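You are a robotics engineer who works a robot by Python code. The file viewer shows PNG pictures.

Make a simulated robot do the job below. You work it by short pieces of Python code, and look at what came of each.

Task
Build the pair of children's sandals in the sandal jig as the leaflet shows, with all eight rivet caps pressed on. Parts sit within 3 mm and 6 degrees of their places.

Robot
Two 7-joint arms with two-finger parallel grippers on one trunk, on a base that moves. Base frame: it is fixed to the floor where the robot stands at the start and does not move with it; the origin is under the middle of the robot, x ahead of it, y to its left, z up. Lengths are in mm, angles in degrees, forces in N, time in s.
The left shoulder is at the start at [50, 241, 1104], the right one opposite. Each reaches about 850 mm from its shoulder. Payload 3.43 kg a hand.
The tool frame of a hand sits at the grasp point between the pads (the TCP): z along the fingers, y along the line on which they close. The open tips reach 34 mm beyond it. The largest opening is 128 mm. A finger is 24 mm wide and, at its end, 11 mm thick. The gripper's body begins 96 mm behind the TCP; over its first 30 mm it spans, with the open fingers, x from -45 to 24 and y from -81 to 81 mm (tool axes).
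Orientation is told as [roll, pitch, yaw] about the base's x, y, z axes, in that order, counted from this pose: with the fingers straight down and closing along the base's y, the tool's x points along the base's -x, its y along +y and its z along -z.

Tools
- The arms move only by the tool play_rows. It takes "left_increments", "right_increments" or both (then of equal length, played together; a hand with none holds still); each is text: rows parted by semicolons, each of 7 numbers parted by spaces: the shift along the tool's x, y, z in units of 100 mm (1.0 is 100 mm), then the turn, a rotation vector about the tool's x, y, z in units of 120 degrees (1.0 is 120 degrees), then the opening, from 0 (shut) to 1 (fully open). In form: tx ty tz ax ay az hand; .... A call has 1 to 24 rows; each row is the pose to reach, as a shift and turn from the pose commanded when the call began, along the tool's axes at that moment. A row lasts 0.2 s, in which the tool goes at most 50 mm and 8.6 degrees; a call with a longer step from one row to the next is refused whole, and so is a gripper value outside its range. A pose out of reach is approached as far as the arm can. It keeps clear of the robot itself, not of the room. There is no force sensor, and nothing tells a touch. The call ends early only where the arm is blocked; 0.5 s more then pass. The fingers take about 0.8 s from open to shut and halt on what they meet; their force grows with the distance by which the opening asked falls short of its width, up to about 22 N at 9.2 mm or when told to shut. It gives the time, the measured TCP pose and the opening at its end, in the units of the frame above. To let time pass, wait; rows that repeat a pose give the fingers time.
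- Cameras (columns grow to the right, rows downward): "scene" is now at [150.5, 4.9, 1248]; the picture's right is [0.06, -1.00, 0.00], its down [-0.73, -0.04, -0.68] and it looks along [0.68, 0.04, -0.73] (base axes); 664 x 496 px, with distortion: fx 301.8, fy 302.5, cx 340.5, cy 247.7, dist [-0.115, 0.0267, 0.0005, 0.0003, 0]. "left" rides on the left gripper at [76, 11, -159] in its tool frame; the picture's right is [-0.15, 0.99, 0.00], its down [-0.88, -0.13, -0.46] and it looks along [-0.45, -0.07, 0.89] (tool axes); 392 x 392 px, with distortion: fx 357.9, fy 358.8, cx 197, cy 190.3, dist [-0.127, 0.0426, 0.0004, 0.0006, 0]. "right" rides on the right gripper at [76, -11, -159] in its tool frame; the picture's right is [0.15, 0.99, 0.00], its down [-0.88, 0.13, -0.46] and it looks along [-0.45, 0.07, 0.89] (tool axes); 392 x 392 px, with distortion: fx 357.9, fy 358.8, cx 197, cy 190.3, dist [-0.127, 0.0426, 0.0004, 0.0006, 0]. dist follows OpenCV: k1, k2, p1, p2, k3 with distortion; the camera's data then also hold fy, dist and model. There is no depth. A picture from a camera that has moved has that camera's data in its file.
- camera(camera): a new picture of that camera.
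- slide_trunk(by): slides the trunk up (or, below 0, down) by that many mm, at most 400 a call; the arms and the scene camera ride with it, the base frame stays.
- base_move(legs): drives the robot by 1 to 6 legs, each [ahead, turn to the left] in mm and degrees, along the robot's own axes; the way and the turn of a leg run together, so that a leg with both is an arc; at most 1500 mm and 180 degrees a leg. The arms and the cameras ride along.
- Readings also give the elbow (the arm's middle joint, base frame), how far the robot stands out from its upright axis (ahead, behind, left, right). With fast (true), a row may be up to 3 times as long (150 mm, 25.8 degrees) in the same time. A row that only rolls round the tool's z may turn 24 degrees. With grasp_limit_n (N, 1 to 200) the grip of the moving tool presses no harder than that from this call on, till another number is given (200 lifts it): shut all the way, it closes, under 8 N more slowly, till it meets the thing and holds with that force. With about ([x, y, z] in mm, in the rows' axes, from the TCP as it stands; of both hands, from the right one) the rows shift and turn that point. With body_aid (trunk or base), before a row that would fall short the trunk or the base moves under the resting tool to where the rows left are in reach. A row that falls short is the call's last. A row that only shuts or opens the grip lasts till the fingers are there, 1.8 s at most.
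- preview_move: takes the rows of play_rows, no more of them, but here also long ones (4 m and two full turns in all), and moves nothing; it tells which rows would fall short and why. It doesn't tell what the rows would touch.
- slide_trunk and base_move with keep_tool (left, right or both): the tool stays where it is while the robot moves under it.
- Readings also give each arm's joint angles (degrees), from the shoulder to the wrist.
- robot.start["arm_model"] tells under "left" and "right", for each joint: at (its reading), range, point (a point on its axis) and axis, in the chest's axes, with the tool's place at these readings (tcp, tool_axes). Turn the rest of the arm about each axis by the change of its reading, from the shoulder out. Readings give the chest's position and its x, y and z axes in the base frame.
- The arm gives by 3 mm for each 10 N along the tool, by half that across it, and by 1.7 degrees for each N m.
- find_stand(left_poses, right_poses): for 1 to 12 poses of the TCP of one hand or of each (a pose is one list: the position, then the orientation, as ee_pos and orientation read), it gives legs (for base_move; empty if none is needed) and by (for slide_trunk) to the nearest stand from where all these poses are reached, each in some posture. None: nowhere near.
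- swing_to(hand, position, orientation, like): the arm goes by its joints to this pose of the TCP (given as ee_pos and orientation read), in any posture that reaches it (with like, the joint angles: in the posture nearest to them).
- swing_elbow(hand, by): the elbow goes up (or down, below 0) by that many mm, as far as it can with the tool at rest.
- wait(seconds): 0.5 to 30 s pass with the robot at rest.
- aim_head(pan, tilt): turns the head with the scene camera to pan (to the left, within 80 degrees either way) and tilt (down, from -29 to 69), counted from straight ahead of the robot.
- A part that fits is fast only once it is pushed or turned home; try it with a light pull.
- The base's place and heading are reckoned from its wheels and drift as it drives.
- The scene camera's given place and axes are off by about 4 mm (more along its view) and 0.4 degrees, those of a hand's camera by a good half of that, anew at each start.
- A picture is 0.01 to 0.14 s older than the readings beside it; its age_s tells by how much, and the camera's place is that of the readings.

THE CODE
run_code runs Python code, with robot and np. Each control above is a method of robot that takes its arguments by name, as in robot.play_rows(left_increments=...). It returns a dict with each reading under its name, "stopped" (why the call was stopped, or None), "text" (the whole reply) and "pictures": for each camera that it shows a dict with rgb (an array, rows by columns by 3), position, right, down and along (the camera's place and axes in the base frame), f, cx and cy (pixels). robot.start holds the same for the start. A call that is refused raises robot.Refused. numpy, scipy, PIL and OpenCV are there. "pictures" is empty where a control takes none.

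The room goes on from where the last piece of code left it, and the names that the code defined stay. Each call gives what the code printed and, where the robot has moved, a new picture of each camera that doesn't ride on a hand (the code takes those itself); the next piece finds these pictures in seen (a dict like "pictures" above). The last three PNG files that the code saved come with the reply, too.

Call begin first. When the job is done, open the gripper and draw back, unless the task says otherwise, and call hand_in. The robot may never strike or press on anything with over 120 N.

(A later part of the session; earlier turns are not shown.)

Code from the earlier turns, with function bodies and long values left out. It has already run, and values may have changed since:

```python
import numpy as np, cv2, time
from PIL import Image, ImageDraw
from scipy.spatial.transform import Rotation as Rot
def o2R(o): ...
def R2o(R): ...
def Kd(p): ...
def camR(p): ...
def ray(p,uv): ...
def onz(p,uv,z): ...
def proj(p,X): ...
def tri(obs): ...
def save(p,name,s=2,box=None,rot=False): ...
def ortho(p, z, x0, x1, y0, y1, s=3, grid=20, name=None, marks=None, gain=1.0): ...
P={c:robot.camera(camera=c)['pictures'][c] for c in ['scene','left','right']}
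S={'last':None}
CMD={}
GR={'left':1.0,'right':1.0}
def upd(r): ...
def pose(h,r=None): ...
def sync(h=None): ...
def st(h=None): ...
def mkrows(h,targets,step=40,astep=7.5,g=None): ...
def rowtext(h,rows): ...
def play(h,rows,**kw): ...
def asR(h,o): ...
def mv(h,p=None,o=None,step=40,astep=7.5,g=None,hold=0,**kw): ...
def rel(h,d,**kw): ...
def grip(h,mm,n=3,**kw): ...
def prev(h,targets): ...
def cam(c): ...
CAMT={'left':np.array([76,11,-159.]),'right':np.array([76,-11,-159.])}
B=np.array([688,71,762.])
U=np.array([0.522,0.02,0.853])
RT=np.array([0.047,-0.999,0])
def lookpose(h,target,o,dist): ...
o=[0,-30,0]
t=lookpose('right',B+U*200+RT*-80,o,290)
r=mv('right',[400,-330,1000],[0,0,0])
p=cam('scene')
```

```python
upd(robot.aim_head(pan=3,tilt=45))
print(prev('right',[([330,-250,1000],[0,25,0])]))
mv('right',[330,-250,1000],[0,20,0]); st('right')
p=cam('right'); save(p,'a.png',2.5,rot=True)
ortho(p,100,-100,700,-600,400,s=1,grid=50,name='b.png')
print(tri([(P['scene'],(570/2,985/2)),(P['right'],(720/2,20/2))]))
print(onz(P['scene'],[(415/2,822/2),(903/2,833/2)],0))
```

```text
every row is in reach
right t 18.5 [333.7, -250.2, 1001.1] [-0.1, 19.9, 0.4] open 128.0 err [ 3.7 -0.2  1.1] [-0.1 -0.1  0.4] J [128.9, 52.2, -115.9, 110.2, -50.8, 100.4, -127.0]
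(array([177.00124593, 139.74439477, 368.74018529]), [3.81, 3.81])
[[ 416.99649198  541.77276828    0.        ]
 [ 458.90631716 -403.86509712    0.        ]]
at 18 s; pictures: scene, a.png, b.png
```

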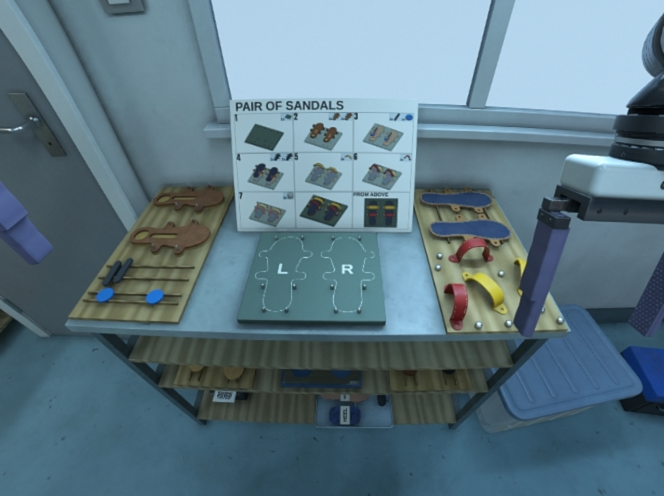

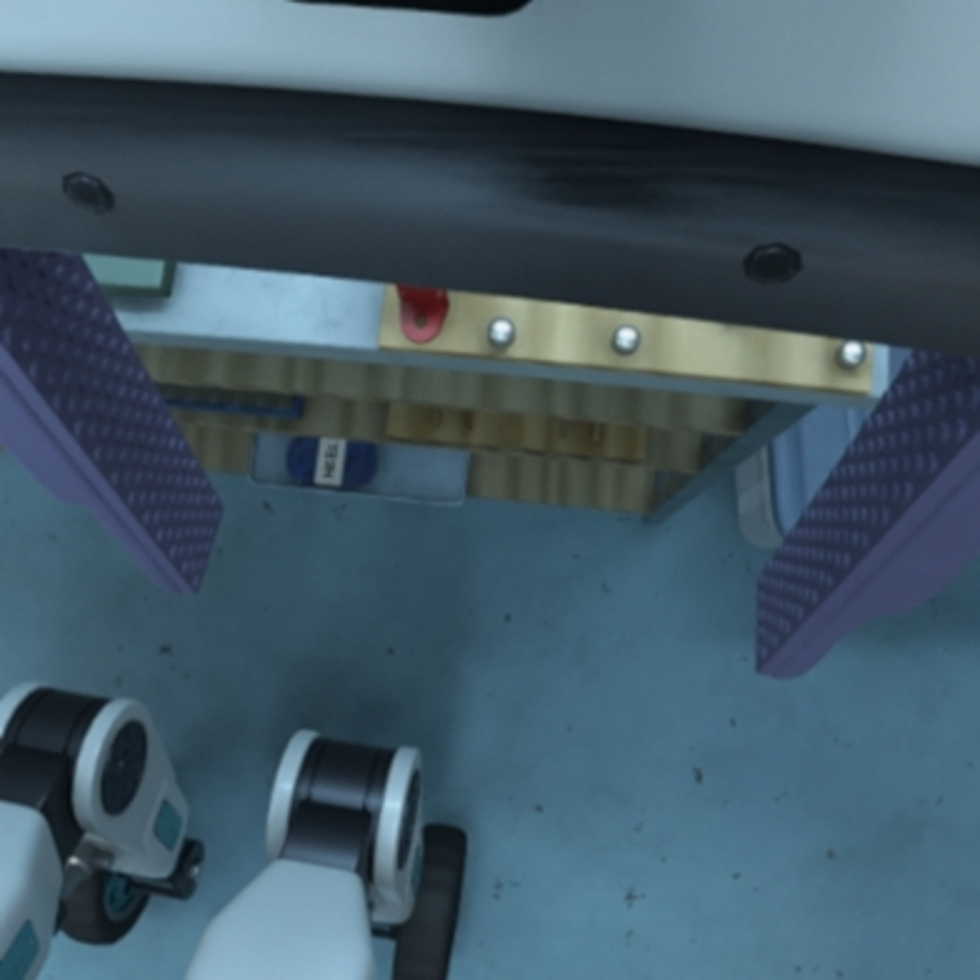

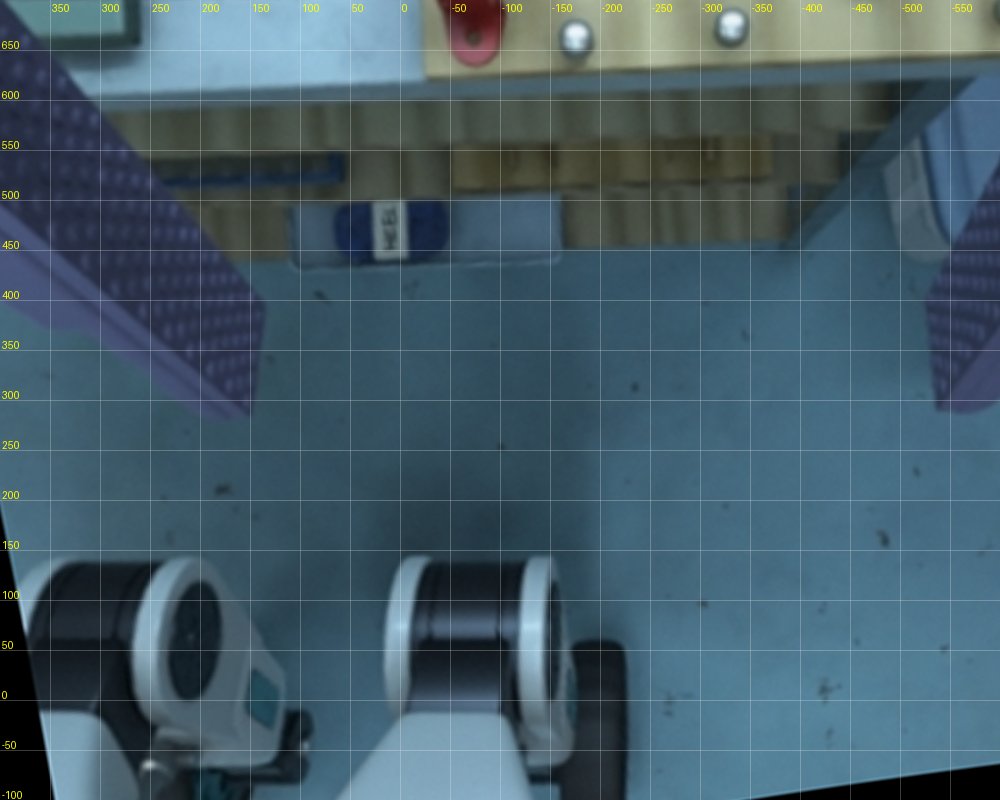

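```python
mv('right',[330,-330,1000],[0,0,0]); mv('left',[330,330,1000],[0,0,0])
r=upd(robot.base_move(legs=[[0,45],[95,0],[0,-42.5],[70,0]])); print(r['text']); sync()
```

```text
t: 26.6
left_ee_pos: [450.0, 418.3, 1000.2]
left_orientation: [0.0, 0.0, 2.9]
left_opening: 128.1
left_joint angles: [136.9, 75.6, -113.9, 124.2, 111.4, -101.7, 48.4]
left_elbow: [231.3, 611.7, 1168.0]
right_ee_pos: [485.1, -241.3, 1000.0]
right_orientation: [0.0, 0.0, 3.0]
right_opening: 128.0
right_joint angles: [137.3, 75.0, -114.8, 124.1, -68.5, 101.0, -131.6]
right_elbow: [287.4, -458.0, 1169.8]
trunk travel left (down, up): [-276.0, 125.0]
robot x, y, heading: [135.0, 68.6, 3.0]
stands out: [379.0, 280.0, 603.0, 602.0]
chest position: [139.2, 70.4, 1105.2]
chest axes: [[0.9987, 0.0508, -0.0006], [-0.0508, 0.9987, 0.0], [0.0006, 0.0, 1.0]]
head pan, tilt: [3.0, 45.1]
at 27 s; pictures: scene
```

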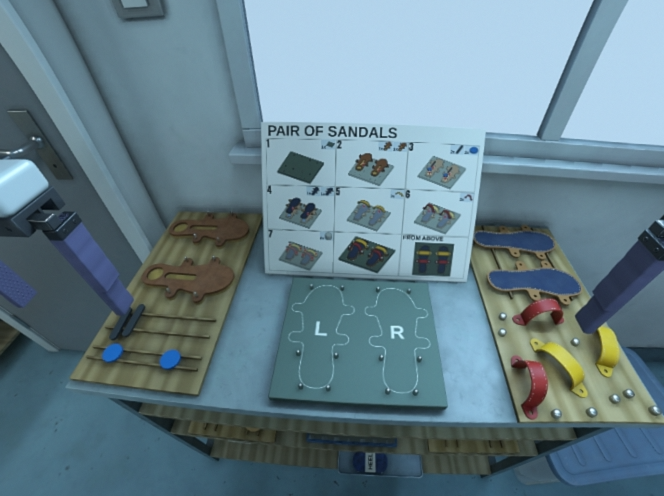

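```python
lib3 = r'''
from scipy.optimize import least_squares
AM=robot.start['arm_model']
def fk_chest(h,q):
    m=AM[h]; T=np.eye(4); pts=[]
    for i in range(7):
        a=np.array(m['axis'][i],float); a/=np.linalg.norm(a); p=np.array(m['point'][i],float)
        pts.append(T[:3,:3]@p+T[:3,3])
        R=Rot.from_rotvec(a*np.radians(q[i]-m['at'][i])).as_matrix()
        M=np.eye(4); M[:3,:3]=R; M[:3,3]=p-R@p; T=T@M
    return T[:3,:3]@np.array(m['tcp'])+T[:3,3], T[:3,:3]@np.array(m['tool_axes']).T, pts
def fk(h,q=None,r=None):
    r=r or S['last']; q=r[h+'_joint angles'] if q is None else q
    p,R,pts=fk_chest(h,q); C=np.array(r['chest axes']).T; c=np.array(r['chest position'])
    return c+C@p,C@R,[c+C@x for x in pts]
'''
open('lib3.py','w').write(lib3); exec(lib3)
for h in ['left','right']:
    p,R,pts=fk(h); print(p.round(1),R2o(R).round(2),pose(h)[0],np.round(pts))
def play(h,rows,**kw):
    r=None
    for i in range(0,len(rows),24):
        ch=rows[i:i+24]
        r=upd(robot.play_rows(**{h+'_increments':rowtext(h,ch)},**kw))
        GR[h]=ch[-1][2]
        extra=[l for l in r['text'].split('\n') if ('short' in l or 'block' in l or 'stop' in l)]
        if r['stopped'] or extra:
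            print('STOPPED',r['stopped'],extra); sync(h); raise RuntimeError('stopped')
        CMD[h]=(ch[-1][0].copy(),ch[-1][1].copy())
        e=np.linalg.norm(pose(h)[0]-CMD[h][0])
        if e>12:
            print('FAR from aim',e,r['text']); sync(h); raise RuntimeError('far')
    return r
CAL={'left':[],'right':[]}
for pos,o in [([520,140,920],[0,0,0]),([520,40,920],[0,0,0]),([560,130,930],[0,0,-45]),([560,140,920],[0,0,-90]),([560,100,870],[0,0,-90]),([540,50,920],[0,0,45]),([560,60,900],[0,0,90])]:
    print(pos,o,prev('left',[(pos,o)]))
```

```text
[ 450.7  417.2 1001. ] [-0.01 -0.04  2.89] [ 450.   418.3 1000.2] [[ 180.  249. 1105.]
 [ 177.  314. 1105.]
 [ 188.  405. 1122.]
 [ 232.  613. 1169.]
 [ 311.  560. 1195.]
 [ 450.  417. 1237.]
 [ 451.  417. 1182.]]
[ 485.7 -240.6  999.8] [0.05 0.04 3.1 ] [ 485.1 -241.3 1000. ] [[ 198. -104. 1105.]
 [ 201. -168. 1105.]
 [ 222. -257. 1123.]
 [ 289. -459. 1171.]
 [ 361. -398. 1197.]
 [ 486. -241. 1236.]
 [ 486. -241. 1181.]]
[520, 140, 920] [0, 0, 0] every row is in reach
[520, 40, 920] [0, 0, 0] every row is in reach
[560, 130, 930] [0, 0, -45] every row is in reach
[560, 140, 920] [0, 0, -90] every row is in reach
[560, 100, 870] [0, 0, -90] every row is in reach
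[540, 50, 920] [0, 0, 45] every row is in reach
[560, 60, 900] [0, 0, 90] every row is in reach
at 27 s; pictures: scene
```

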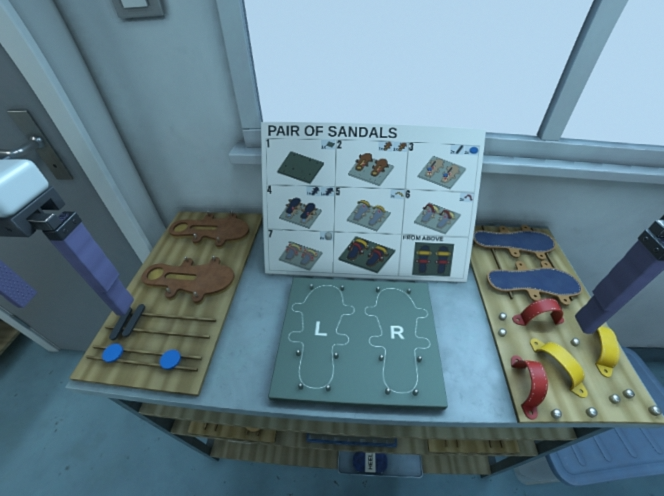

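```python
for pos,o in [([520,140,920],[0,0,0]),([520,40,920],[0,0,0]),([560,130,930],[0,0,-45]),([560,140,920],[0,0,-90]),([560,100,870],[0,0,-90]),([540,50,920],[0,0,45]),([560,60,900],[0,0,90])]:
    mv('left',pos,o,hold=2); st('left'); CAL['left'].append(cam('left'))
def sheet(ims,name,cols=4):
    H=max(a.shape[0] for a in ims); W=max(a.shape[1] for a in ims); rows=-(-len(ims)//cols)
    o=np.zeros((H*rows,W*min(cols,len(ims)),3),np.uint8)
    for i,a in enumerate(ims): o[(i//cols)*H:(i//cols)*H+a.shape[0],(i%cols)*W:(i%cols)*W+a.shape[1]]=a
    Image.fromarray(o).save(name)
sheet([ortho(p,778,430,690,-60,220,s=1.5) for p in CAL['left']],'a.png')
ortho(CAL['left'][0],778,430,690,-60,220,s=4,name='b.png');
```

```text
left t 29.0 [519.9, 138.7, 919.8] [-0.2, 0.2, -0.1] open 128.1 err [-0.1 -1.3 -0.2] [-0.2  0.2 -0.1] J [117.1, 20.3, -110.2, 108.2, 112.0, -73.3, 77.1]
left t 30.1 [517.7, 41.4, 920.8] [-0.1, 0.2, 0.0] open 128.1 err [-2.3  1.4  0.8] [-0.1  0.2  0. ] J [114.9, 3.3, -106.6, 95.0, 114.7, -74.1, 81.6]
left t 31.8 [560.1, 130.5, 931.2] [-0.3, 0.0, -45.2] open 128.1 err [0.1 0.5 1.2] [-0.2  0.2 -0.2] J [111.1, 18.7, -103.8, 98.0, 109.2, -80.8, 27.3]
left t 33.5 [558.7, 139.4, 920.2] [0.1, -0.2, -90.2] open 128.1 err [-1.3 -0.6  0.2] [-0.2 -0.1 -0.2] J [107.9, 20.8, -101.6, 99.8, 105.7, -82.2, -16.8]
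left t 34.5 [561.0, 100.5, 869.4] [-0.1, 0.0, -89.9] open 128.1 err [ 1.   0.5 -0.6] [-0.   0.1  0.1] J [102.2, 13.3, -103.8, 95.5, 101.0, -78.2, -13.3]
left t 38.8 [539.4, 50.7, 921.6] [-0.2, 0.1, 45.1] open 128.1 err [-0.6  0.7  1.6] [-0.2 -0.1  0.1] J [116.9, 3.2, -110.5, 92.2, 117.6, -72.1, 121.8]
left t 40.5 [557.4, 60.8, 900.3] [0.0, 0.2, 90.1] open 128.1 err [-2.6  0.8  0.3] [-0.2 -0.   0.1] J [118.9, 1.6, -118.0, 89.5, 122.1, -66.7, 161.1]
at 41 s; pictures: scene, a.png, b.png
```

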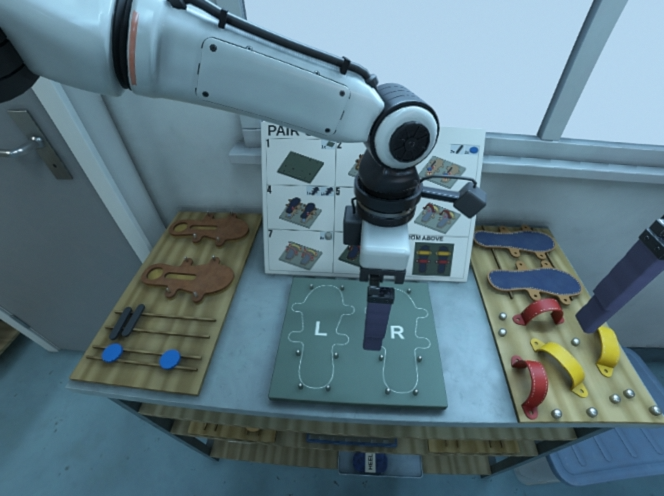

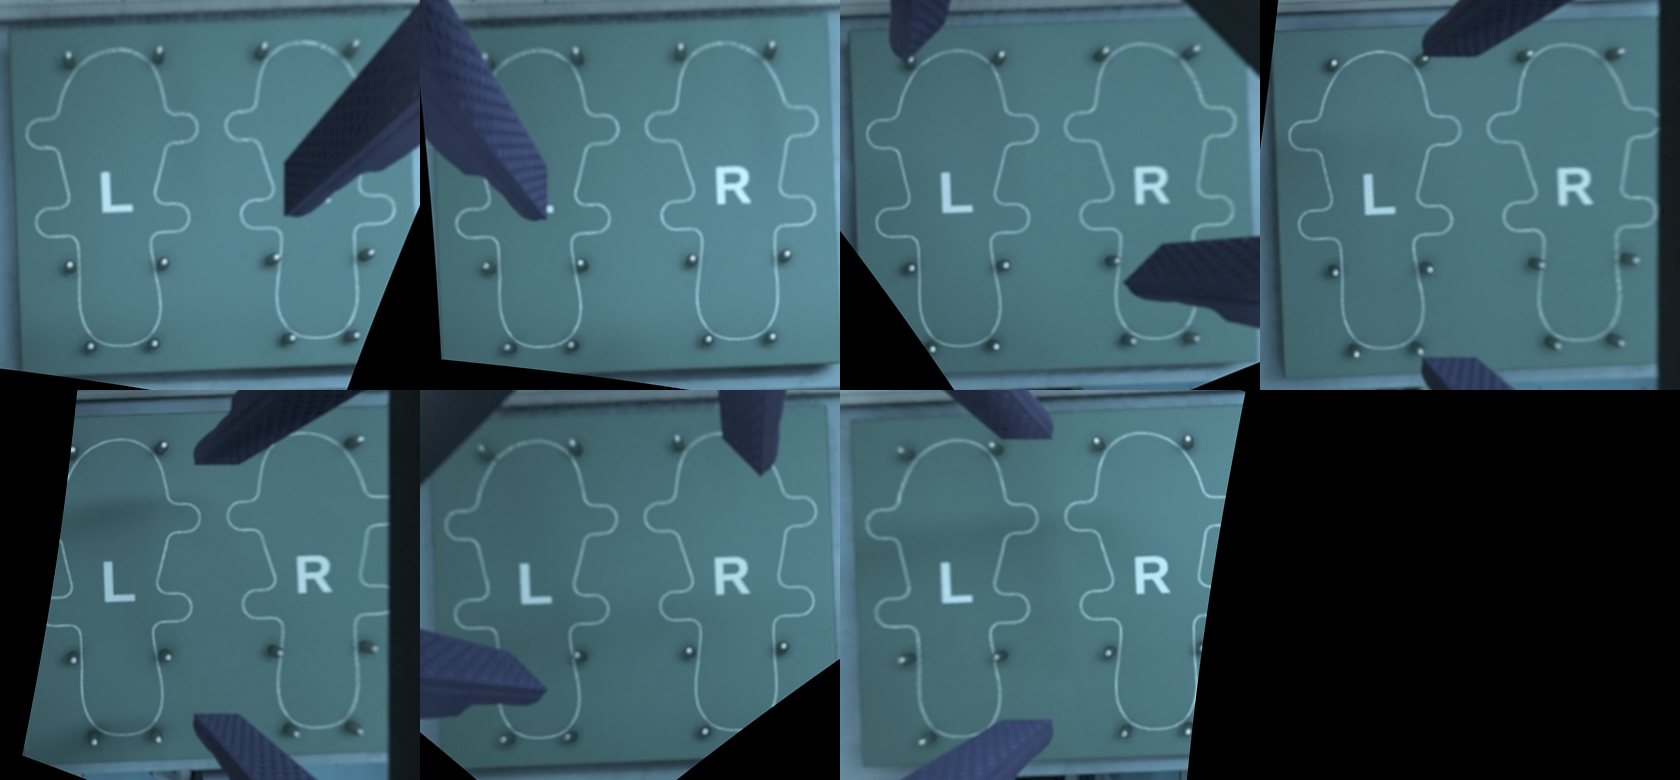

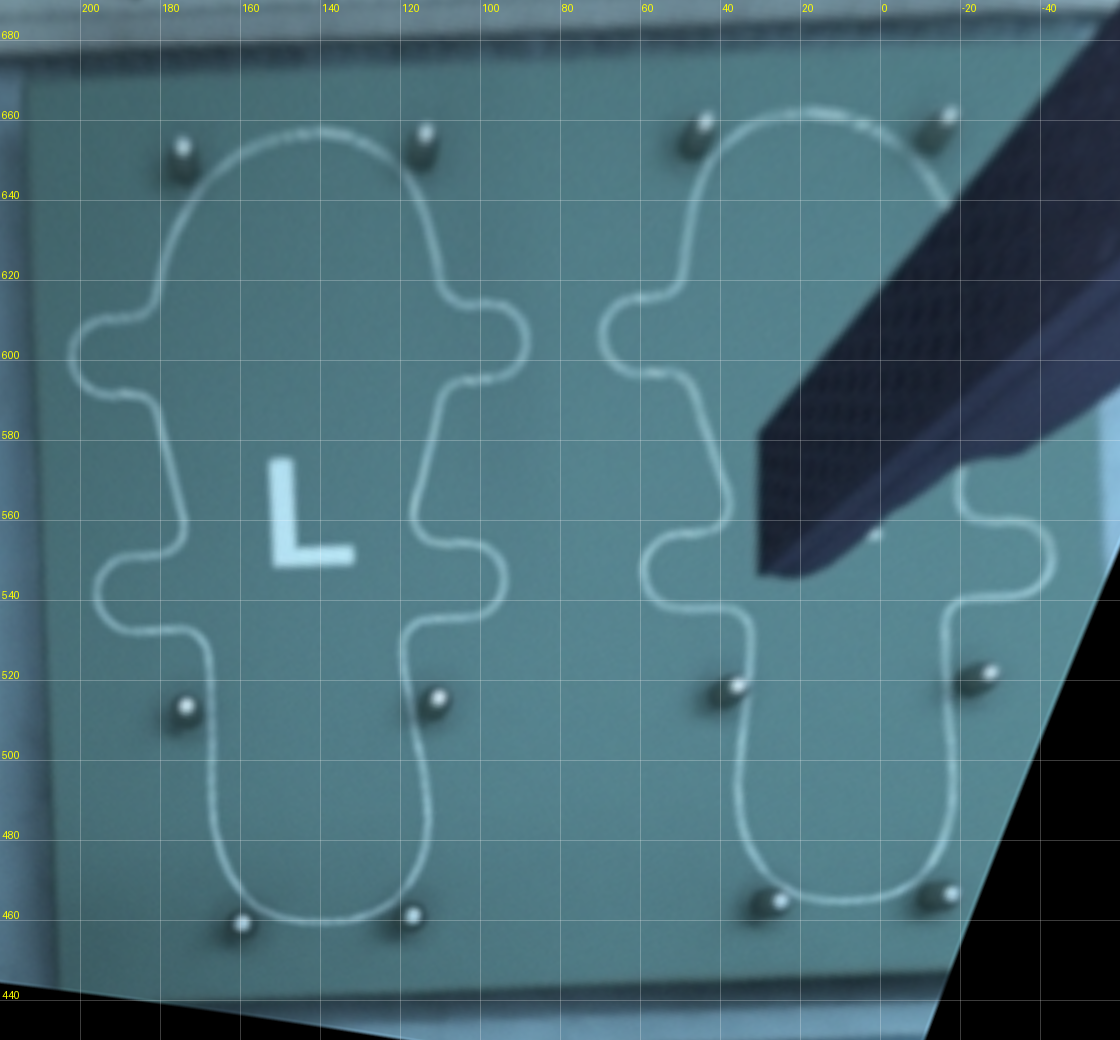

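```python
for i in range(3):
    upd(robot.wait(seconds=0.7)); st('left'); print(S['last']['chest position'],S['last']['robot x, y, heading'],fk('left')[0].round(1))
for i in range(4):
    rel('left',[0,0,1 if i%2 else -1],hold=2); st('left'); print(S['last']['chest position'],S['last']['robot x, y, heading'],fk('left')[0].round(1))
for p in CAL['left']:
    t,R=p['pose']['left']; print((R.T@(p['position']-t)).round(2),(R.T@p['along']).round(4),p['age_s'])
mv('left',[520,400,960],[0,0,0])
for pos,o in [([520,20,920],[0,0,0]),([520,120,920],[0,0,0]),([540,110,930],[0,0,-45]),([560,110,920],[0,0,-90]),([560,60,870],[0,0,-90]),([540,30,920],[0,0,25]),([580,60,900],[0,0,-135])]:
    print(pos,o,prev('right',[(pos,o)]))
```

```text
left t 41.2 [557.4, 60.8, 900.3] [0.0, 0.2, 90.0] open 128.1 err [-2.6  0.8  0.3] [-0.2  0.  -0. ] J [118.9, 1.6, -117.9, 89.6, 122.1, -66.7, 160.9]
[137.9, 70.7, 1104.1] [135.4, 68.6, 3.0] [558.3  59.3 901.4]
left t 41.9 [557.5, 60.8, 900.4] [0.0, 0.2, 90.0] open 128.1 err [-2.5  0.8  0.4] [-0.2  0.  -0. ] J [118.9, 1.6, -117.9, 89.6, 122.1, -66.7, 160.9]
[137.9, 70.7, 1104.1] [135.4, 68.6, 3.0] [558.3  59.3 901.4]
left t 42.6 [557.4, 60.8, 900.4] [0.0, 0.2, 90.0] open 128.1 err [-2.6  0.8  0.4] [-0.2  0.  -0. ] J [118.9, 1.6, -117.9, 89.6, 122.1, -66.7, 160.9]
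[137.9, 70.7, 1104.1] [135.4, 68.6, 3.0] [558.3  59.3 901.4]
left t 43.3 [558.8, 60.4, 899.4] [0.0, 0.2, 90.0] open 128.1 err [-1.2  0.4  0.4] [-0.2  0.  -0. ] J [118.7, 1.5, -118.0, 89.5, 122.0, -66.6, 160.9]
[137.8, 70.7, 1104.1] [135.4, 68.6, 3.0] [558.4  59.1 899.7]
left t 44.0 [560.1, 59.5, 899.9] [0.1, 0.1, 89.9] open 128.1 err [ 0.1 -0.5 -0.1] [-0.1  0.1 -0.1] J [118.8, 1.6, -118.0, 89.5, 122.0, -66.7, 160.9]
[137.9, 70.7, 1104.1] [135.4, 68.6, 3.0] [559.1  59.9 900.6]
left t 44.7 [559.0, 59.4, 898.5] [0.1, 0.1, 90.0] open 128.1 err [-1.  -0.6 -0.5] [-0.1  0.1 -0. ] J [118.7, 1.6, -118.0, 89.5, 121.9, -66.5, 160.9]
[137.9, 70.7, 1104.1] [135.4, 68.6, 3.0] [559.4  59.3 899.9]
left t 45.4 [559.5, 59.4, 900.5] [0.1, 0.1, 89.9] open 128.1 err [-0.5 -0.6  0.5] [-0.1  0.1 -0.1] J [118.8, 1.6, -117.9, 89.5, 122.0, -66.7, 160.9]
[137.9, 70.7, 1104.1] [135.4, 68.6, 3.0] [559.   59.3 901. ]
[  75.98   10.81 -159.17] [-0.4524 -0.0672  0.8893] 0.03
[  75.95   12.42 -158.56] [-0.451  -0.0675  0.8901] 0.034
[  76.27   10.51 -156.86] [-0.452  -0.0655  0.8897] 0.041
[  74.68   10.72 -159.24] [-0.4506 -0.0657  0.8903] 0.048
[  74.58   10.95 -158.42] [-0.4505 -0.0665  0.8903] 0.036
[  77.33   12.02 -158.91] [-0.4503 -0.0657  0.8905] 0.053
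[  77.84    9.33 -159.23] [-0.4529 -0.0635  0.8893] 0.027
[520, 20, 920] [0, 0, 0] every row is in reach
[520, 120, 920] [0, 0, 0] every row is in reach
[540, 110, 930] [0, 0, -45] every row is in reach
[560, 110, 920] [0, 0, -90] every row is in reach
[560, 60, 870] [0, 0, -90] every row is in reach
[540, 30, 920] [0, 0, 25] every row is in reach
[580, 60, 900] [0, 0, -135] every row is in reach
at 48 s; pictures: scene
```

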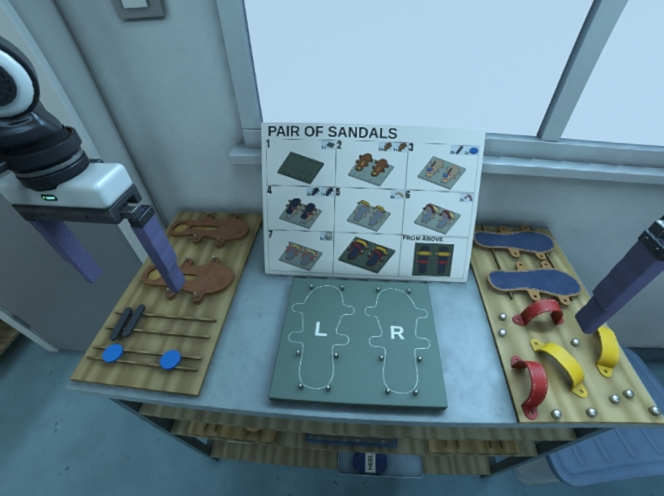

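```python
def cam(c):
    r=robot.camera(camera=c); upd(r); p=r['pictures'][c]
    p['pose']={k:pose(k) for k in ['left','right']}
    p['cmd']={k:(CMD[k][0].copy(),CMD[k][1].copy()) for k in CMD}
    p['fk']={k:fk(k)[:2] for k in ['left','right']}
    p['cam']=c
    return p
for p,(pos,o) in zip(CAL['left'],[([520,140,920],[0,0,0]),([520,40,920],[0,0,0]),([560,130,930],[0,0,-45]),([560,140,920],[0,0,-90]),([560,100,870],[0,0,-90]),([540,50,920],[0,0,45]),([560,60,900],[0,0,90])]):
    p['cmd']={'left':(np.array(pos,float),o2R(o))}; p['cam']='left'
for pos,o in [([520,20,920],[0,0,0]),([520,120,920],[0,0,0]),([540,110,930],[0,0,-45]),([560,110,920],[0,0,-90]),([560,60,870],[0,0,-90]),([580,60,900],[0,0,-135]),([540,30,920],[0,0,25])]:
    mv('right',pos,o,hold=2); st('right'); CAL['right'].append(cam('right'))
for h in CAL:
  for p in CAL[h]:
    t,R=p['cmd'][h]; print(h,(p['position']-t-R@CAMT[h]).round(2),(R.T@p['along']).round(4),(R.T@p['right']).round(4))
sheet([ortho(p,778,430,690,-60,220,s=1.5) for p in CAL['right']],'a.png')
```

```text
right t 50.2 [518.0, 20.3, 919.6] [0.1, -0.2, -0.1] open 128.0 err [-2.   0.3 -0.4] [ 0.1 -0.2 -0.1] J [119.0, 24.1, -111.7, 112.6, -68.4, 72.5, -96.9]
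right t 51.3 [519.8, 119.4, 919.8] [0.2, -0.1, -0.1] open 128.0 err [-0.2 -0.6 -0.2] [ 0.2 -0.1 -0.1] J [115.8, 6.2, -108.0, 97.4, -65.5, 73.3, -93.7]
right t 53.2 [538.6, 111.8, 930.0] [0.0, -0.1, -45.1] open 128.0 err [-1.4  1.8  0. ] [-0.1 -0.1 -0.1] J [121.2, 5.7, -113.8, 94.5, -58.7, 70.3, -55.3]
right t 54.9 [559.7, 111.6, 919.9] [-0.1, -0.2, -89.9] open 128.0 err [-0.3  1.6 -0.1] [-0.2  0.1  0.1] J [123.9, 2.4, -121.1, 90.6, -52.6, 65.7, -17.1]
right t 55.9 [558.7, 60.9, 867.3] [0.0, -0.1, -89.8] open 128.0 err [-1.3  0.9 -2.7] [-0.1 -0.   0.2] J [121.4, 8.5, -127.0, 99.3, -59.1, 58.2, -16.0]
right t 57.6 [579.1, 61.1, 899.7] [0.0, 0.1, -135.0] open 128.0 err [-0.9  1.1 -0.3] [ 0.1 -0.1 -0. ] J [126.5, 6.7, -130.0, 94.8, -50.5, 59.2, 21.4]
right t 62.5 [540.1, 30.0, 919.7] [0.1, -0.2, 25.0] open 128.0 err [ 0.1  0.  -0.3] [ 0.2 -0.1  0. ] J [114.7, 22.8, -108.5, 107.1, -70.3, 75.8, -124.0]
left [ 0.5 -0.8  0.2] [-0.4492 -0.0711  0.8906] [-0.1472  0.9891  0.0047]
left [-1.7  3.1  0.6] [-0.4479 -0.0691  0.8915] [-0.1465  0.9892  0.0031]
left [ 0.36  1.08 -1.  ] [-0.4518 -0.0718  0.8893] [-0.1506  0.9887  0.0033]
left [-1.6 -1.4  0.2] [-0.4535 -0.0657  0.8888] [-0.1469  0.9891 -0.0018]
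left [ 1.1 -0.9 -1.2] [-0.4506 -0.0673  0.8902] [-1.465e-01  9.892e-01  6.000e-04]
left [-2.38  0.96  1.6 ] [-0.4489 -0.068   0.891 ] [-0.1446  0.9895  0.0028]
left [-0.8 -0.5  0.8] [-0.4499 -0.0627  0.8909] [-0.144   0.9896 -0.0031]
right [-1.8  0.3  1.3] [-0.4522  0.0662  0.8895] [1.462e-01 9.893e-01 6.000e-04]
right [-0.4  1.2  0.2] [-0.4535  0.0682  0.8887] [ 0.1466  0.9892 -0.0012]
right [-1.98  2.24  0.5 ] [-0.453   0.0646  0.8891] [0.1446 0.9895 0.0018]
right [-0.7  2.8  0.2] [-0.4535  0.0682  0.8886] [ 1.479e-01  9.890e-01 -5.000e-04]
right [-1.6  2.2 -1.4] [-0.4523  0.0678  0.8893] [1.490e-01 9.889e-01 5.000e-04]
right [-1.96  0.98  1.1 ] [-0.4484  0.0684  0.8912] [ 0.1457  0.9893 -0.0026]
right [-1.47 -0.21 -1.6 ] [-0.454   0.0694  0.8883] [ 0.1474  0.9891 -0.002 ]
at 63 s; pictures: scene, a.png
```

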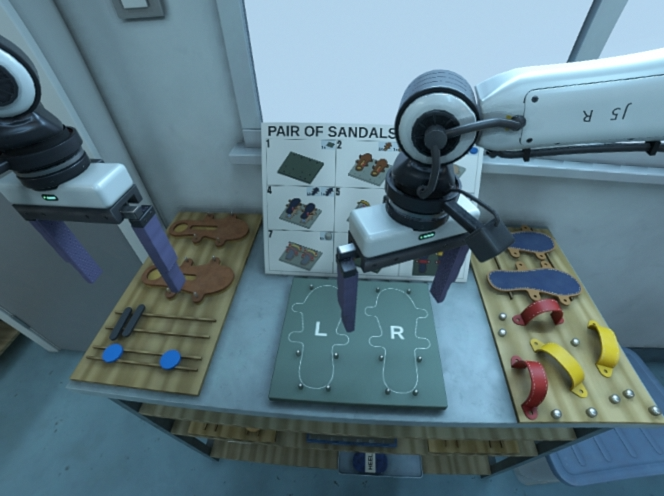

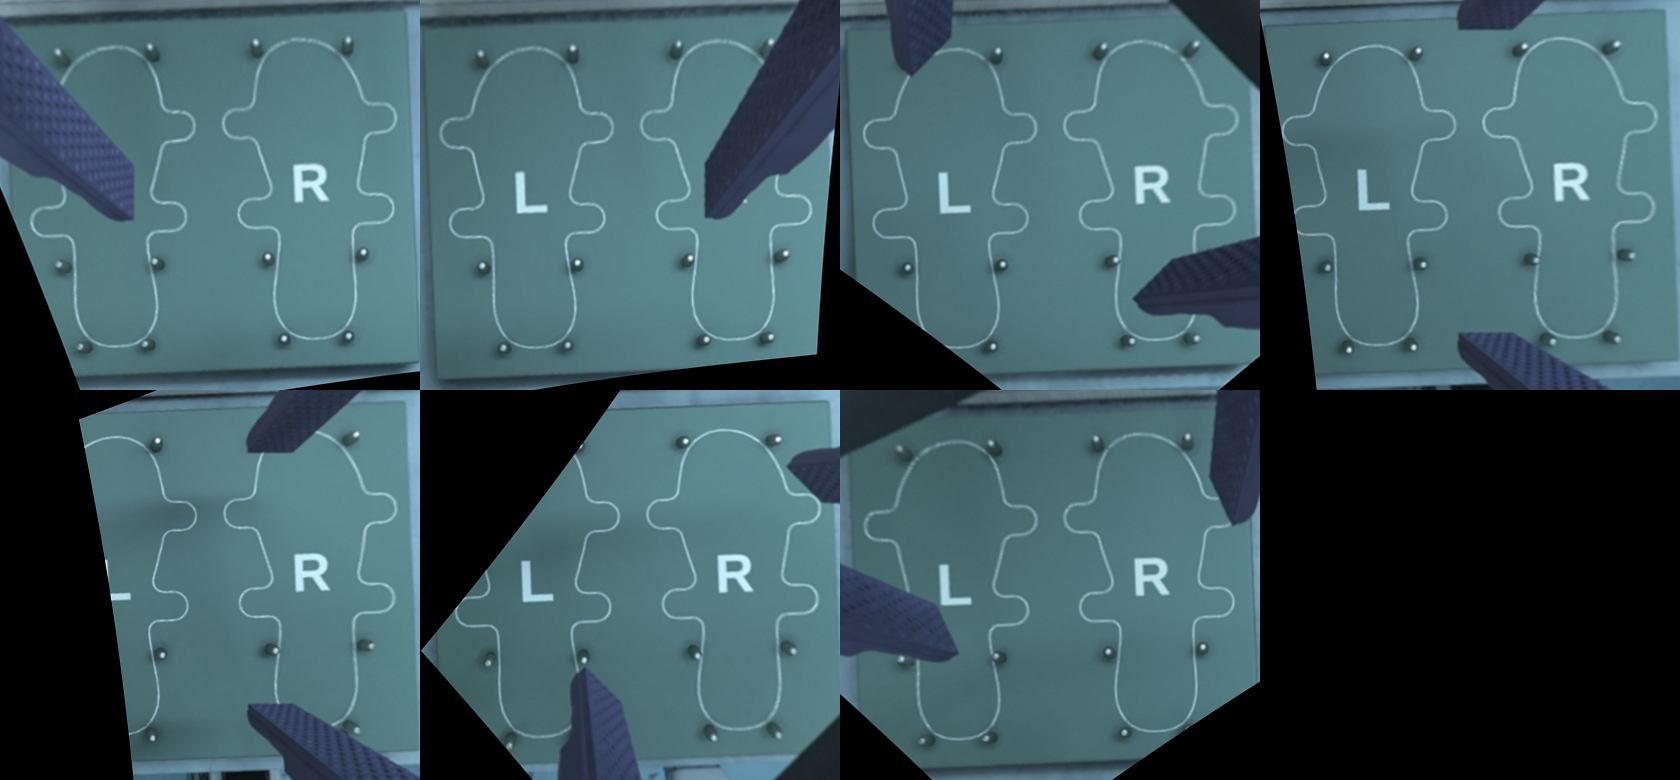

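```python
from scipy import ndimage as ndi
from scipy.spatial import cKDTree
def ridges(p,sig=1.2,thr=2.5):
    g=p['rgb'].astype(float).mean(2)
    gx=ndi.gaussian_filter(g,sig,order=(0,1)); gy=ndi.gaussian_filter(g,sig,order=(1,0))
    gxx=ndi.gaussian_filter(g,sig,order=(0,2)); gyy=ndi.gaussian_filter(g,sig,order=(2,0)); gxy=ndi.gaussian_filter(g,sig,order=(1,1))
    tr=(gxx+gyy)/2; df=np.sqrt(((gxx-gyy)/2)**2+gxy**2); l1=tr-df; l2=tr+df
    th=0.5*np.arctan2(2*gxy,gxx-gyy)+np.pi/2; nx=np.cos(th); ny=np.sin(th)
    t=-(gx*nx+gy*ny)/np.minimum(l1,-1e-6)
    m=(l1<-thr)&(np.abs(t*nx)<=.5)&(np.abs(t*ny)<=.5)&(np.abs(l2)<0.4*np.abs(l1))
    v,u=np.nonzero(m)
    return np.c_[u+(t*nx)[m],v+(t*ny)[m]]
p=CAL['right'][3]
uv=ridges(p); X=onz(p,uv,778)
ortho(p,778,430,690,-60,220,s=4,name='a.png',grid=0)
im=Image.open('a.png'); d=ImageDraw.Draw(im)
for x in X: d.ellipse([(220-x[1])*4-1,(690-x[0])*4-1,(220-x[1])*4+1,(690-x[0])*4+1],fill=(255,0,0))
p=CAL['left'][3]
uv=ridges(p,1.2,1.5); X=onz(p,uv,778)
for x in X: d.ellipse([(220-x[1])*4-1,(690-x[0])*4-1,(220-x[1])*4+1,(690-x[0])*4+1],fill=(255,255,0))
im.save('a.png')
```

```text
at 63 s; pictures: a.png
```

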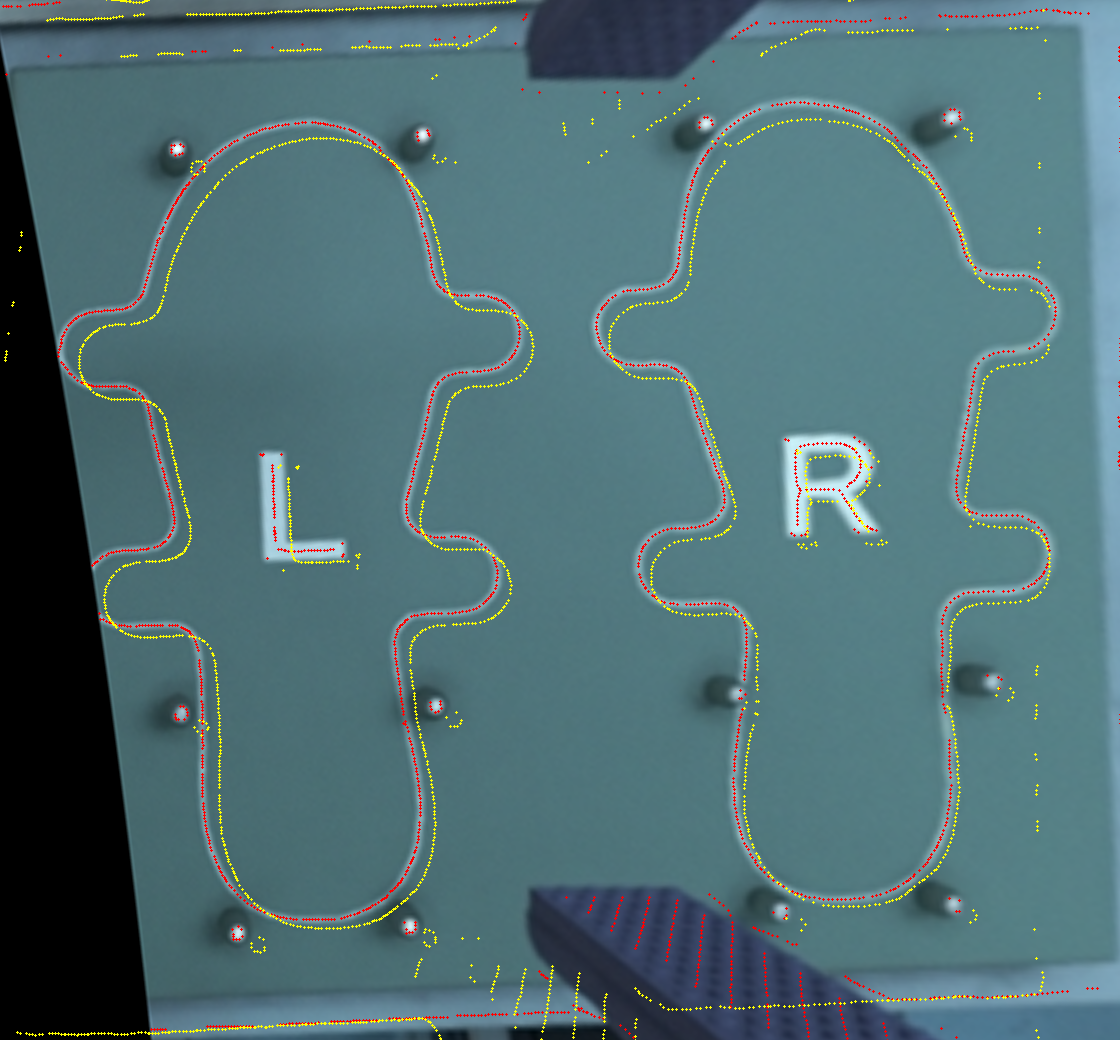

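```python
from scipy.interpolate import splprep, splev
px=np.array([(800,102),(850,110),(900,140),(940,195),(965,255),(985,274),(1025,276),(1050,292),(1056,312),(1045,338),(1020,351),(990,353),(975,370),(965,440),(957,495),(968,513),(1010,516),(1040,530),(1049,555),(1040,580),(1010,591),(965,593),(947,605),(942,650),(946,710),(951,780),(945,830),(920,875),(880,895),(835,900),(790,890),(755,860),(738,815),(735,770),(742,700),(747,640),(742,612),(720,604),(675,604),(648,592),(639,565),(650,538),(680,528),(712,525),(726,505),(718,465),(700,410),(688,378),(670,365),(635,365),(608,354),(597,325),(608,300),(635,290),(665,286),(679,265),(684,215),(697,165),(720,133),(760,108)],float)
W=np.c_[690-px[:,1]/4,220-px[:,0]/4]
def R2(a):
    a=np.radians(a); return np.array([[np.cos(a),-np.sin(a)],[np.sin(a),np.cos(a)]])
J0=np.array([562.,78.8,2.35])
def resamp(C,ds=0.5,s=0):
    tck,u=splprep(np.r_[C,C[:1]].T,s=s,per=1); Q=np.array(splev(np.linspace(0,1,4000),tck)).T
    L=np.r_[0,np.cumsum(np.linalg.norm(np.diff(Q,axis=0),axis=1))]; t=np.arange(0,L[-1]-ds/2,ds)
    return np.c_[np.interp(t,L,Q[:,0]),np.interp(t,L,Q[:,1])]
def normals(C):
    T=np.roll(C,-1,0)-np.roll(C,1,0); T/=np.linalg.norm(T,axis=1,keepdims=True); return np.c_[-T[:,1],T[:,0]]
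OUT=resamp((W-J0[:2])@R2(J0[2]))   # R outline in jig frame
RCN={}
for h in CAL:
    Rs=[p['cmd'][h][1].T@camR(p) for p in CAL[h]]
    RCN[h]=Rot.from_matrix(np.array(Rs)).mean().as_matrix()
def nrm(p,uv):
    K,d=Kd(p); n=cv2.undistortPointsIter(np.array(uv,float).reshape(-1,1,2),K,d,None,None,(3,50,1e-9)).reshape(-1,2)
    return np.c_[n,np.ones(len(n))]
views=[]
for h in CAL:
    for p in CAL[h]:
        uv=ridges(p,1.2,1.5 if h=='left' else 2.5); X=onz(p,uv,778)
        q=(X[:,:2]-J0[:2])@R2(J0[2]); q[:,1]=-np.abs(q[:,1])
        dd,_=cKDTree(OUT).query(q)
        views.append((h,p,nrm(p,uv[dd<6])))
def campose(h,T,he,dv=np.zeros(6)):
    t,R=T
    R=Rot.from_rotvec(np.radians(dv[3:])).as_matrix()@R; t=t+dv[:3]
    return t+R@(CAMT[h]+he[:3]), R@Rot.from_rotvec(np.radians(he[3:])).as_matrix()@RCN[h]
def tojig(n,c,Rc,J):
    v=n@Rc.T; X=c+v*((J[3]-c[2])/v[:,2])[:,None]
    q=(X[:,:2]-J[:2])@R2(J[2]); q[:,1]=-np.abs(q[:,1]); return q
x=np.r_[J0,778,np.zeros(12),np.zeros(6*len(views))]
def unpack(x): return x[:4],{'left':x[4:10],'right':x[10:16]},x[16:].reshape(-1,6)
def allq(x):
    J,he,dv=unpack(x)
    return [tojig(n,*campose(h,p['cmd'][h],he[h],dv[i]),J) for i,(h,p,n) in enumerate(views)]
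for it in range(12):
    N=normals(OUT); tr=cKDTree(OUT); qs=allq(x); lim=max(0.6,5*0.6**it)
    idx=[tr.query(q) for q in qs]
    def res(x):
        J,he,dv=unpack(x); out=[]
        for q,(dd,ii) in zip(allq(x),idx):
            m=dd<lim; out.append(((q-OUT[ii])*N[ii]).sum(1)[m]/1.0)
        out+= [he['left']/[2.5,2.5,2.5,.25,.25,.25],he['right']/[2.5,2.5,2.5,.25,.25,.25],(dv/[.5,.5,.5,.1,.1,.1]).ravel(),[(x[0]-562)*0.01]]
        return np.concatenate(out)
    x=least_squares(res,x,method='lm',max_nfev=400).x
    q=np.concatenate(allq(x)); dd,ii=tr.query(q); m=dd<lim
    e=((q-OUT[ii])*N[ii]).sum(1)
    num=ndi.gaussian_filter1d(np.bincount(ii[m],e[m],len(OUT)),3,mode='wrap'); den=ndi.gaussian_filter1d(np.bincount(ii[m],None,len(OUT)).astype(float),3,mode='wrap')
    OUT=resamp((OUT+N*(num/den)[:,None])[::4])
    print(it,m.sum(),e[m].std().round(3),x[:16].round(2))
print(unpack(x)[2].round(2))
```

```text
0 16947 0.62 [ 5.6080e+02  7.7070e+01  2.5100e+00  7.7582e+02  2.9300e+00  6.2000e-01
 -5.5000e-01  4.0000e-02 -2.7000e-01 -2.5000e-01  3.4000e-01 -2.2300e+00
  7.3000e-01 -0.0000e+00  1.5000e-01 -2.4000e-01]
1 16796 0.241 [ 5.6096e+02  7.6950e+01  2.5200e+00  7.7557e+02  2.5300e+00  5.2000e-01
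 -9.6000e-01 -0.0000e+00 -1.7000e-01 -2.9000e-01  6.3000e-01 -2.7000e+00
  1.2800e+00 -8.0000e-02  8.0000e-02 -2.6000e-01]
2 16734 0.16 [ 5.6104e+02  7.6950e+01  2.5300e+00  7.7565e+02  2.6700e+00  4.1000e-01
 -9.5000e-01 -2.0000e-02 -2.0000e-01 -3.0000e-01  7.5000e-01 -2.7900e+00
  1.2900e+00 -1.0000e-01  5.0000e-02 -2.6000e-01]
3 16630 0.109 [ 5.6107e+02  7.6960e+01  2.5300e+00  7.7568e+02  2.6700e+00  4.2000e-01
 -9.7000e-01 -2.0000e-02 -2.0000e-01 -3.0000e-01  7.9000e-01 -2.8300e+00
  1.3100e+00 -1.1000e-01  4.0000e-02 -2.6000e-01]
4 16552 0.091 [ 5.6108e+02  7.6970e+01  2.5300e+00  7.7568e+02  2.6400e+00  4.2000e-01
 -9.8000e-01 -2.0000e-02 -2.0000e-01 -3.0000e-01  8.1000e-01 -2.8400e+00
  1.3100e+00 -1.2000e-01  4.0000e-02 -2.7000e-01]
5 16534 0.088 [ 5.6109e+02  7.6970e+01  2.5300e+00  7.7569e+02  2.6300e+00  4.2000e-01
 -9.9000e-01 -2.0000e-02 -1.9000e-01 -3.0000e-01  8.2000e-01 -2.8400e+00
  1.3200e+00 -1.2000e-01  4.0000e-02 -2.7000e-01]
6 16533 0.088 [ 5.6110e+02  7.6970e+01  2.5300e+00  7.7569e+02  2.6200e+00  4.2000e-01
 -9.9000e-01 -2.0000e-02 -1.9000e-01 -3.0000e-01  8.3000e-01 -2.8400e+00
  1.3200e+00 -1.2000e-01  3.0000e-02 -2.7000e-01]
7 16533 0.088 [ 5.6110e+02  7.6980e+01  2.5300e+00  7.7569e+02  2.6200e+00  4.2000e-01
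 -9.9000e-01 -2.0000e-02 -1.9000e-01 -3.0000e-01  8.3000e-01 -2.8400e+00
  1.3200e+00 -1.2000e-01  3.0000e-02 -2.7000e-01]
8 16533 0.088 [ 5.6110e+02  7.6980e+01  2.5300e+00  7.7569e+02  2.6200e+00  4.2000e-01
 -9.9000e-01 -2.0000e-02 -1.9000e-01 -3.0000e-01  8.3000e-01 -2.8400e+00
  1.3200e+00 -1.2000e-01  3.0000e-02 -2.7000e-01]
9 16533 0.088 [ 5.6110e+02  7.6980e+01  2.5300e+00  7.7568e+02  2.6300e+00  4.2000e-01
 -9.9000e-01 -2.0000e-02 -1.9000e-01 -3.0000e-01  8.3000e-01 -2.8400e+00
  1.3200e+00 -1.2000e-01  3.0000e-02 -2.7000e-01]
10 16533 0.088 [ 5.6110e+02  7.6980e+01  2.5300e+00  7.7568e+02  2.6300e+00  4.2000e-01
 -9.9000e-01 -2.0000e-02 -1.9000e-01 -3.0000e-01  8.3000e-01 -2.8400e+00
  1.3200e+00 -1.2000e-01  3.0000e-02 -2.7000e-01]
11 16533 0.088 [ 5.6110e+02  7.6980e+01  2.5300e+00  7.7568e+02  2.6300e+00  4.2000e-01
 -9.9000e-01 -2.0000e-02 -1.9000e-01 -3.0000e-01  8.3000e-01 -2.8400e+00
  1.3200e+00 -1.2000e-01  3.0000e-02 -2.7000e-01]
[[ 0.55 -1.87 -0.08 -0.15  0.02 -0.07]
 [-0.59  1.34 -0.31  0.05  0.11 -0.  ]
 [ 0.21 -0.05  0.27 -0.12 -0.03 -0.14]
 [-0.21 -0.53  0.37 -0.13 -0.11 -0.08]
 [ 0.61  0.03 -0.92  0.01 -0.03  0.11]
 [-0.   -0.44  0.44 -0.07 -0.03  0.09]
 [-0.35 -0.44  0.28 -0.03  0.09  0.15]
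 [-0.85 -0.38  0.07 -0.04 -0.03 -0.03]
 [ 0.98  0.04  0.33 -0.02 -0.05 -0.  ]
 [-0.1   0.93  0.66  0.06 -0.04 -0.11]
 [ 0.06 -0.06 -0.18 -0.04  0.    0.05]
 [-0.39  0.39 -0.87  0.03  0.05  0.14]
 [-0.43  0.28 -0.03  0.11 -0.13 -0.01]
 [ 0.51  0.76 -0.03  0.09 -0.07  0.02]]
at 63 s; pictures: none, as the robot has not moved
```

```python
np.set_printoptions(suppress=True,linewidth=160)
JIG,HE,_=unpack(x.copy()); JIG=JIG.copy()
def setcam(p,c,Rc):
    p['position']=c; p['right']=Rc[:,0]; p['down']=Rc[:,1]; p['along']=Rc[:,2]
def hcam(h):
    p=cam(h); p['raw']=(p['position'].copy(),camR(p))
    setcam(p,*campose(h,CMD[h],HE[h])); return p
def j2w(q,J=None):
    J=JIG if J is None else J
    return np.array(q,float)@R2(J[2]).T+J[:2]
def w2j(X,J=None):
    J=JIG if J is None else J
    return (np.array(X,float)[...,:2]-J[:2])@R2(J[2])
def overlay(p,pts,name,s=3,box=None,col=(255,0,255),rot=True,r=1.5):
    box=box or (0,0,p['rgb'].shape[1],p['rgb'].shape[0])
    im=Image.fromarray(p['rgb']).crop(box); im=im.resize((int(im.width*s),int(im.height*s)),Image.BICUBIC); d=ImageDraw.Draw(im)
    if pts is not None and len(pts):
      for u,v in np.reshape(proj(p,pts),(-1,2)):
        u=(u+.5-box[0])*s; v=(v+.5-box[1])*s; d.ellipse([u-r,v-r,u+r,v+r],fill=col)
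    if rot: im=im.rotate(180)
    if name: im.save(name)
    return np.array(im)
print(OUT.min(0),OUT.max(0))
mv('right',[520,-250,960],[0,0,0])
LV=[]
for pos,o in [([470,450,900],[0,0,0]),([600,450,900],[0,0,0]),([730,450,910],[0,0,0])]:
    print(prev('left',[(pos,o)]))
    mv('left',pos,o,hold=2); LV.append(hcam('left'))
ortho(LV[0],772,410,600,320,570,s=5,name='a.png');ortho(LV[1],775,570,730,320,570,s=5,name='b.png');ortho(LV[2],775,710,870,330,580,s=5,name='c.png');
```

```text
[ -99.78836839 -124.53051014] [99.91036397 -9.69650065]
every row is in reach
every row is in reach
every row is in reach
at 69 s; pictures: scene, a.png, b.png, c.png
```

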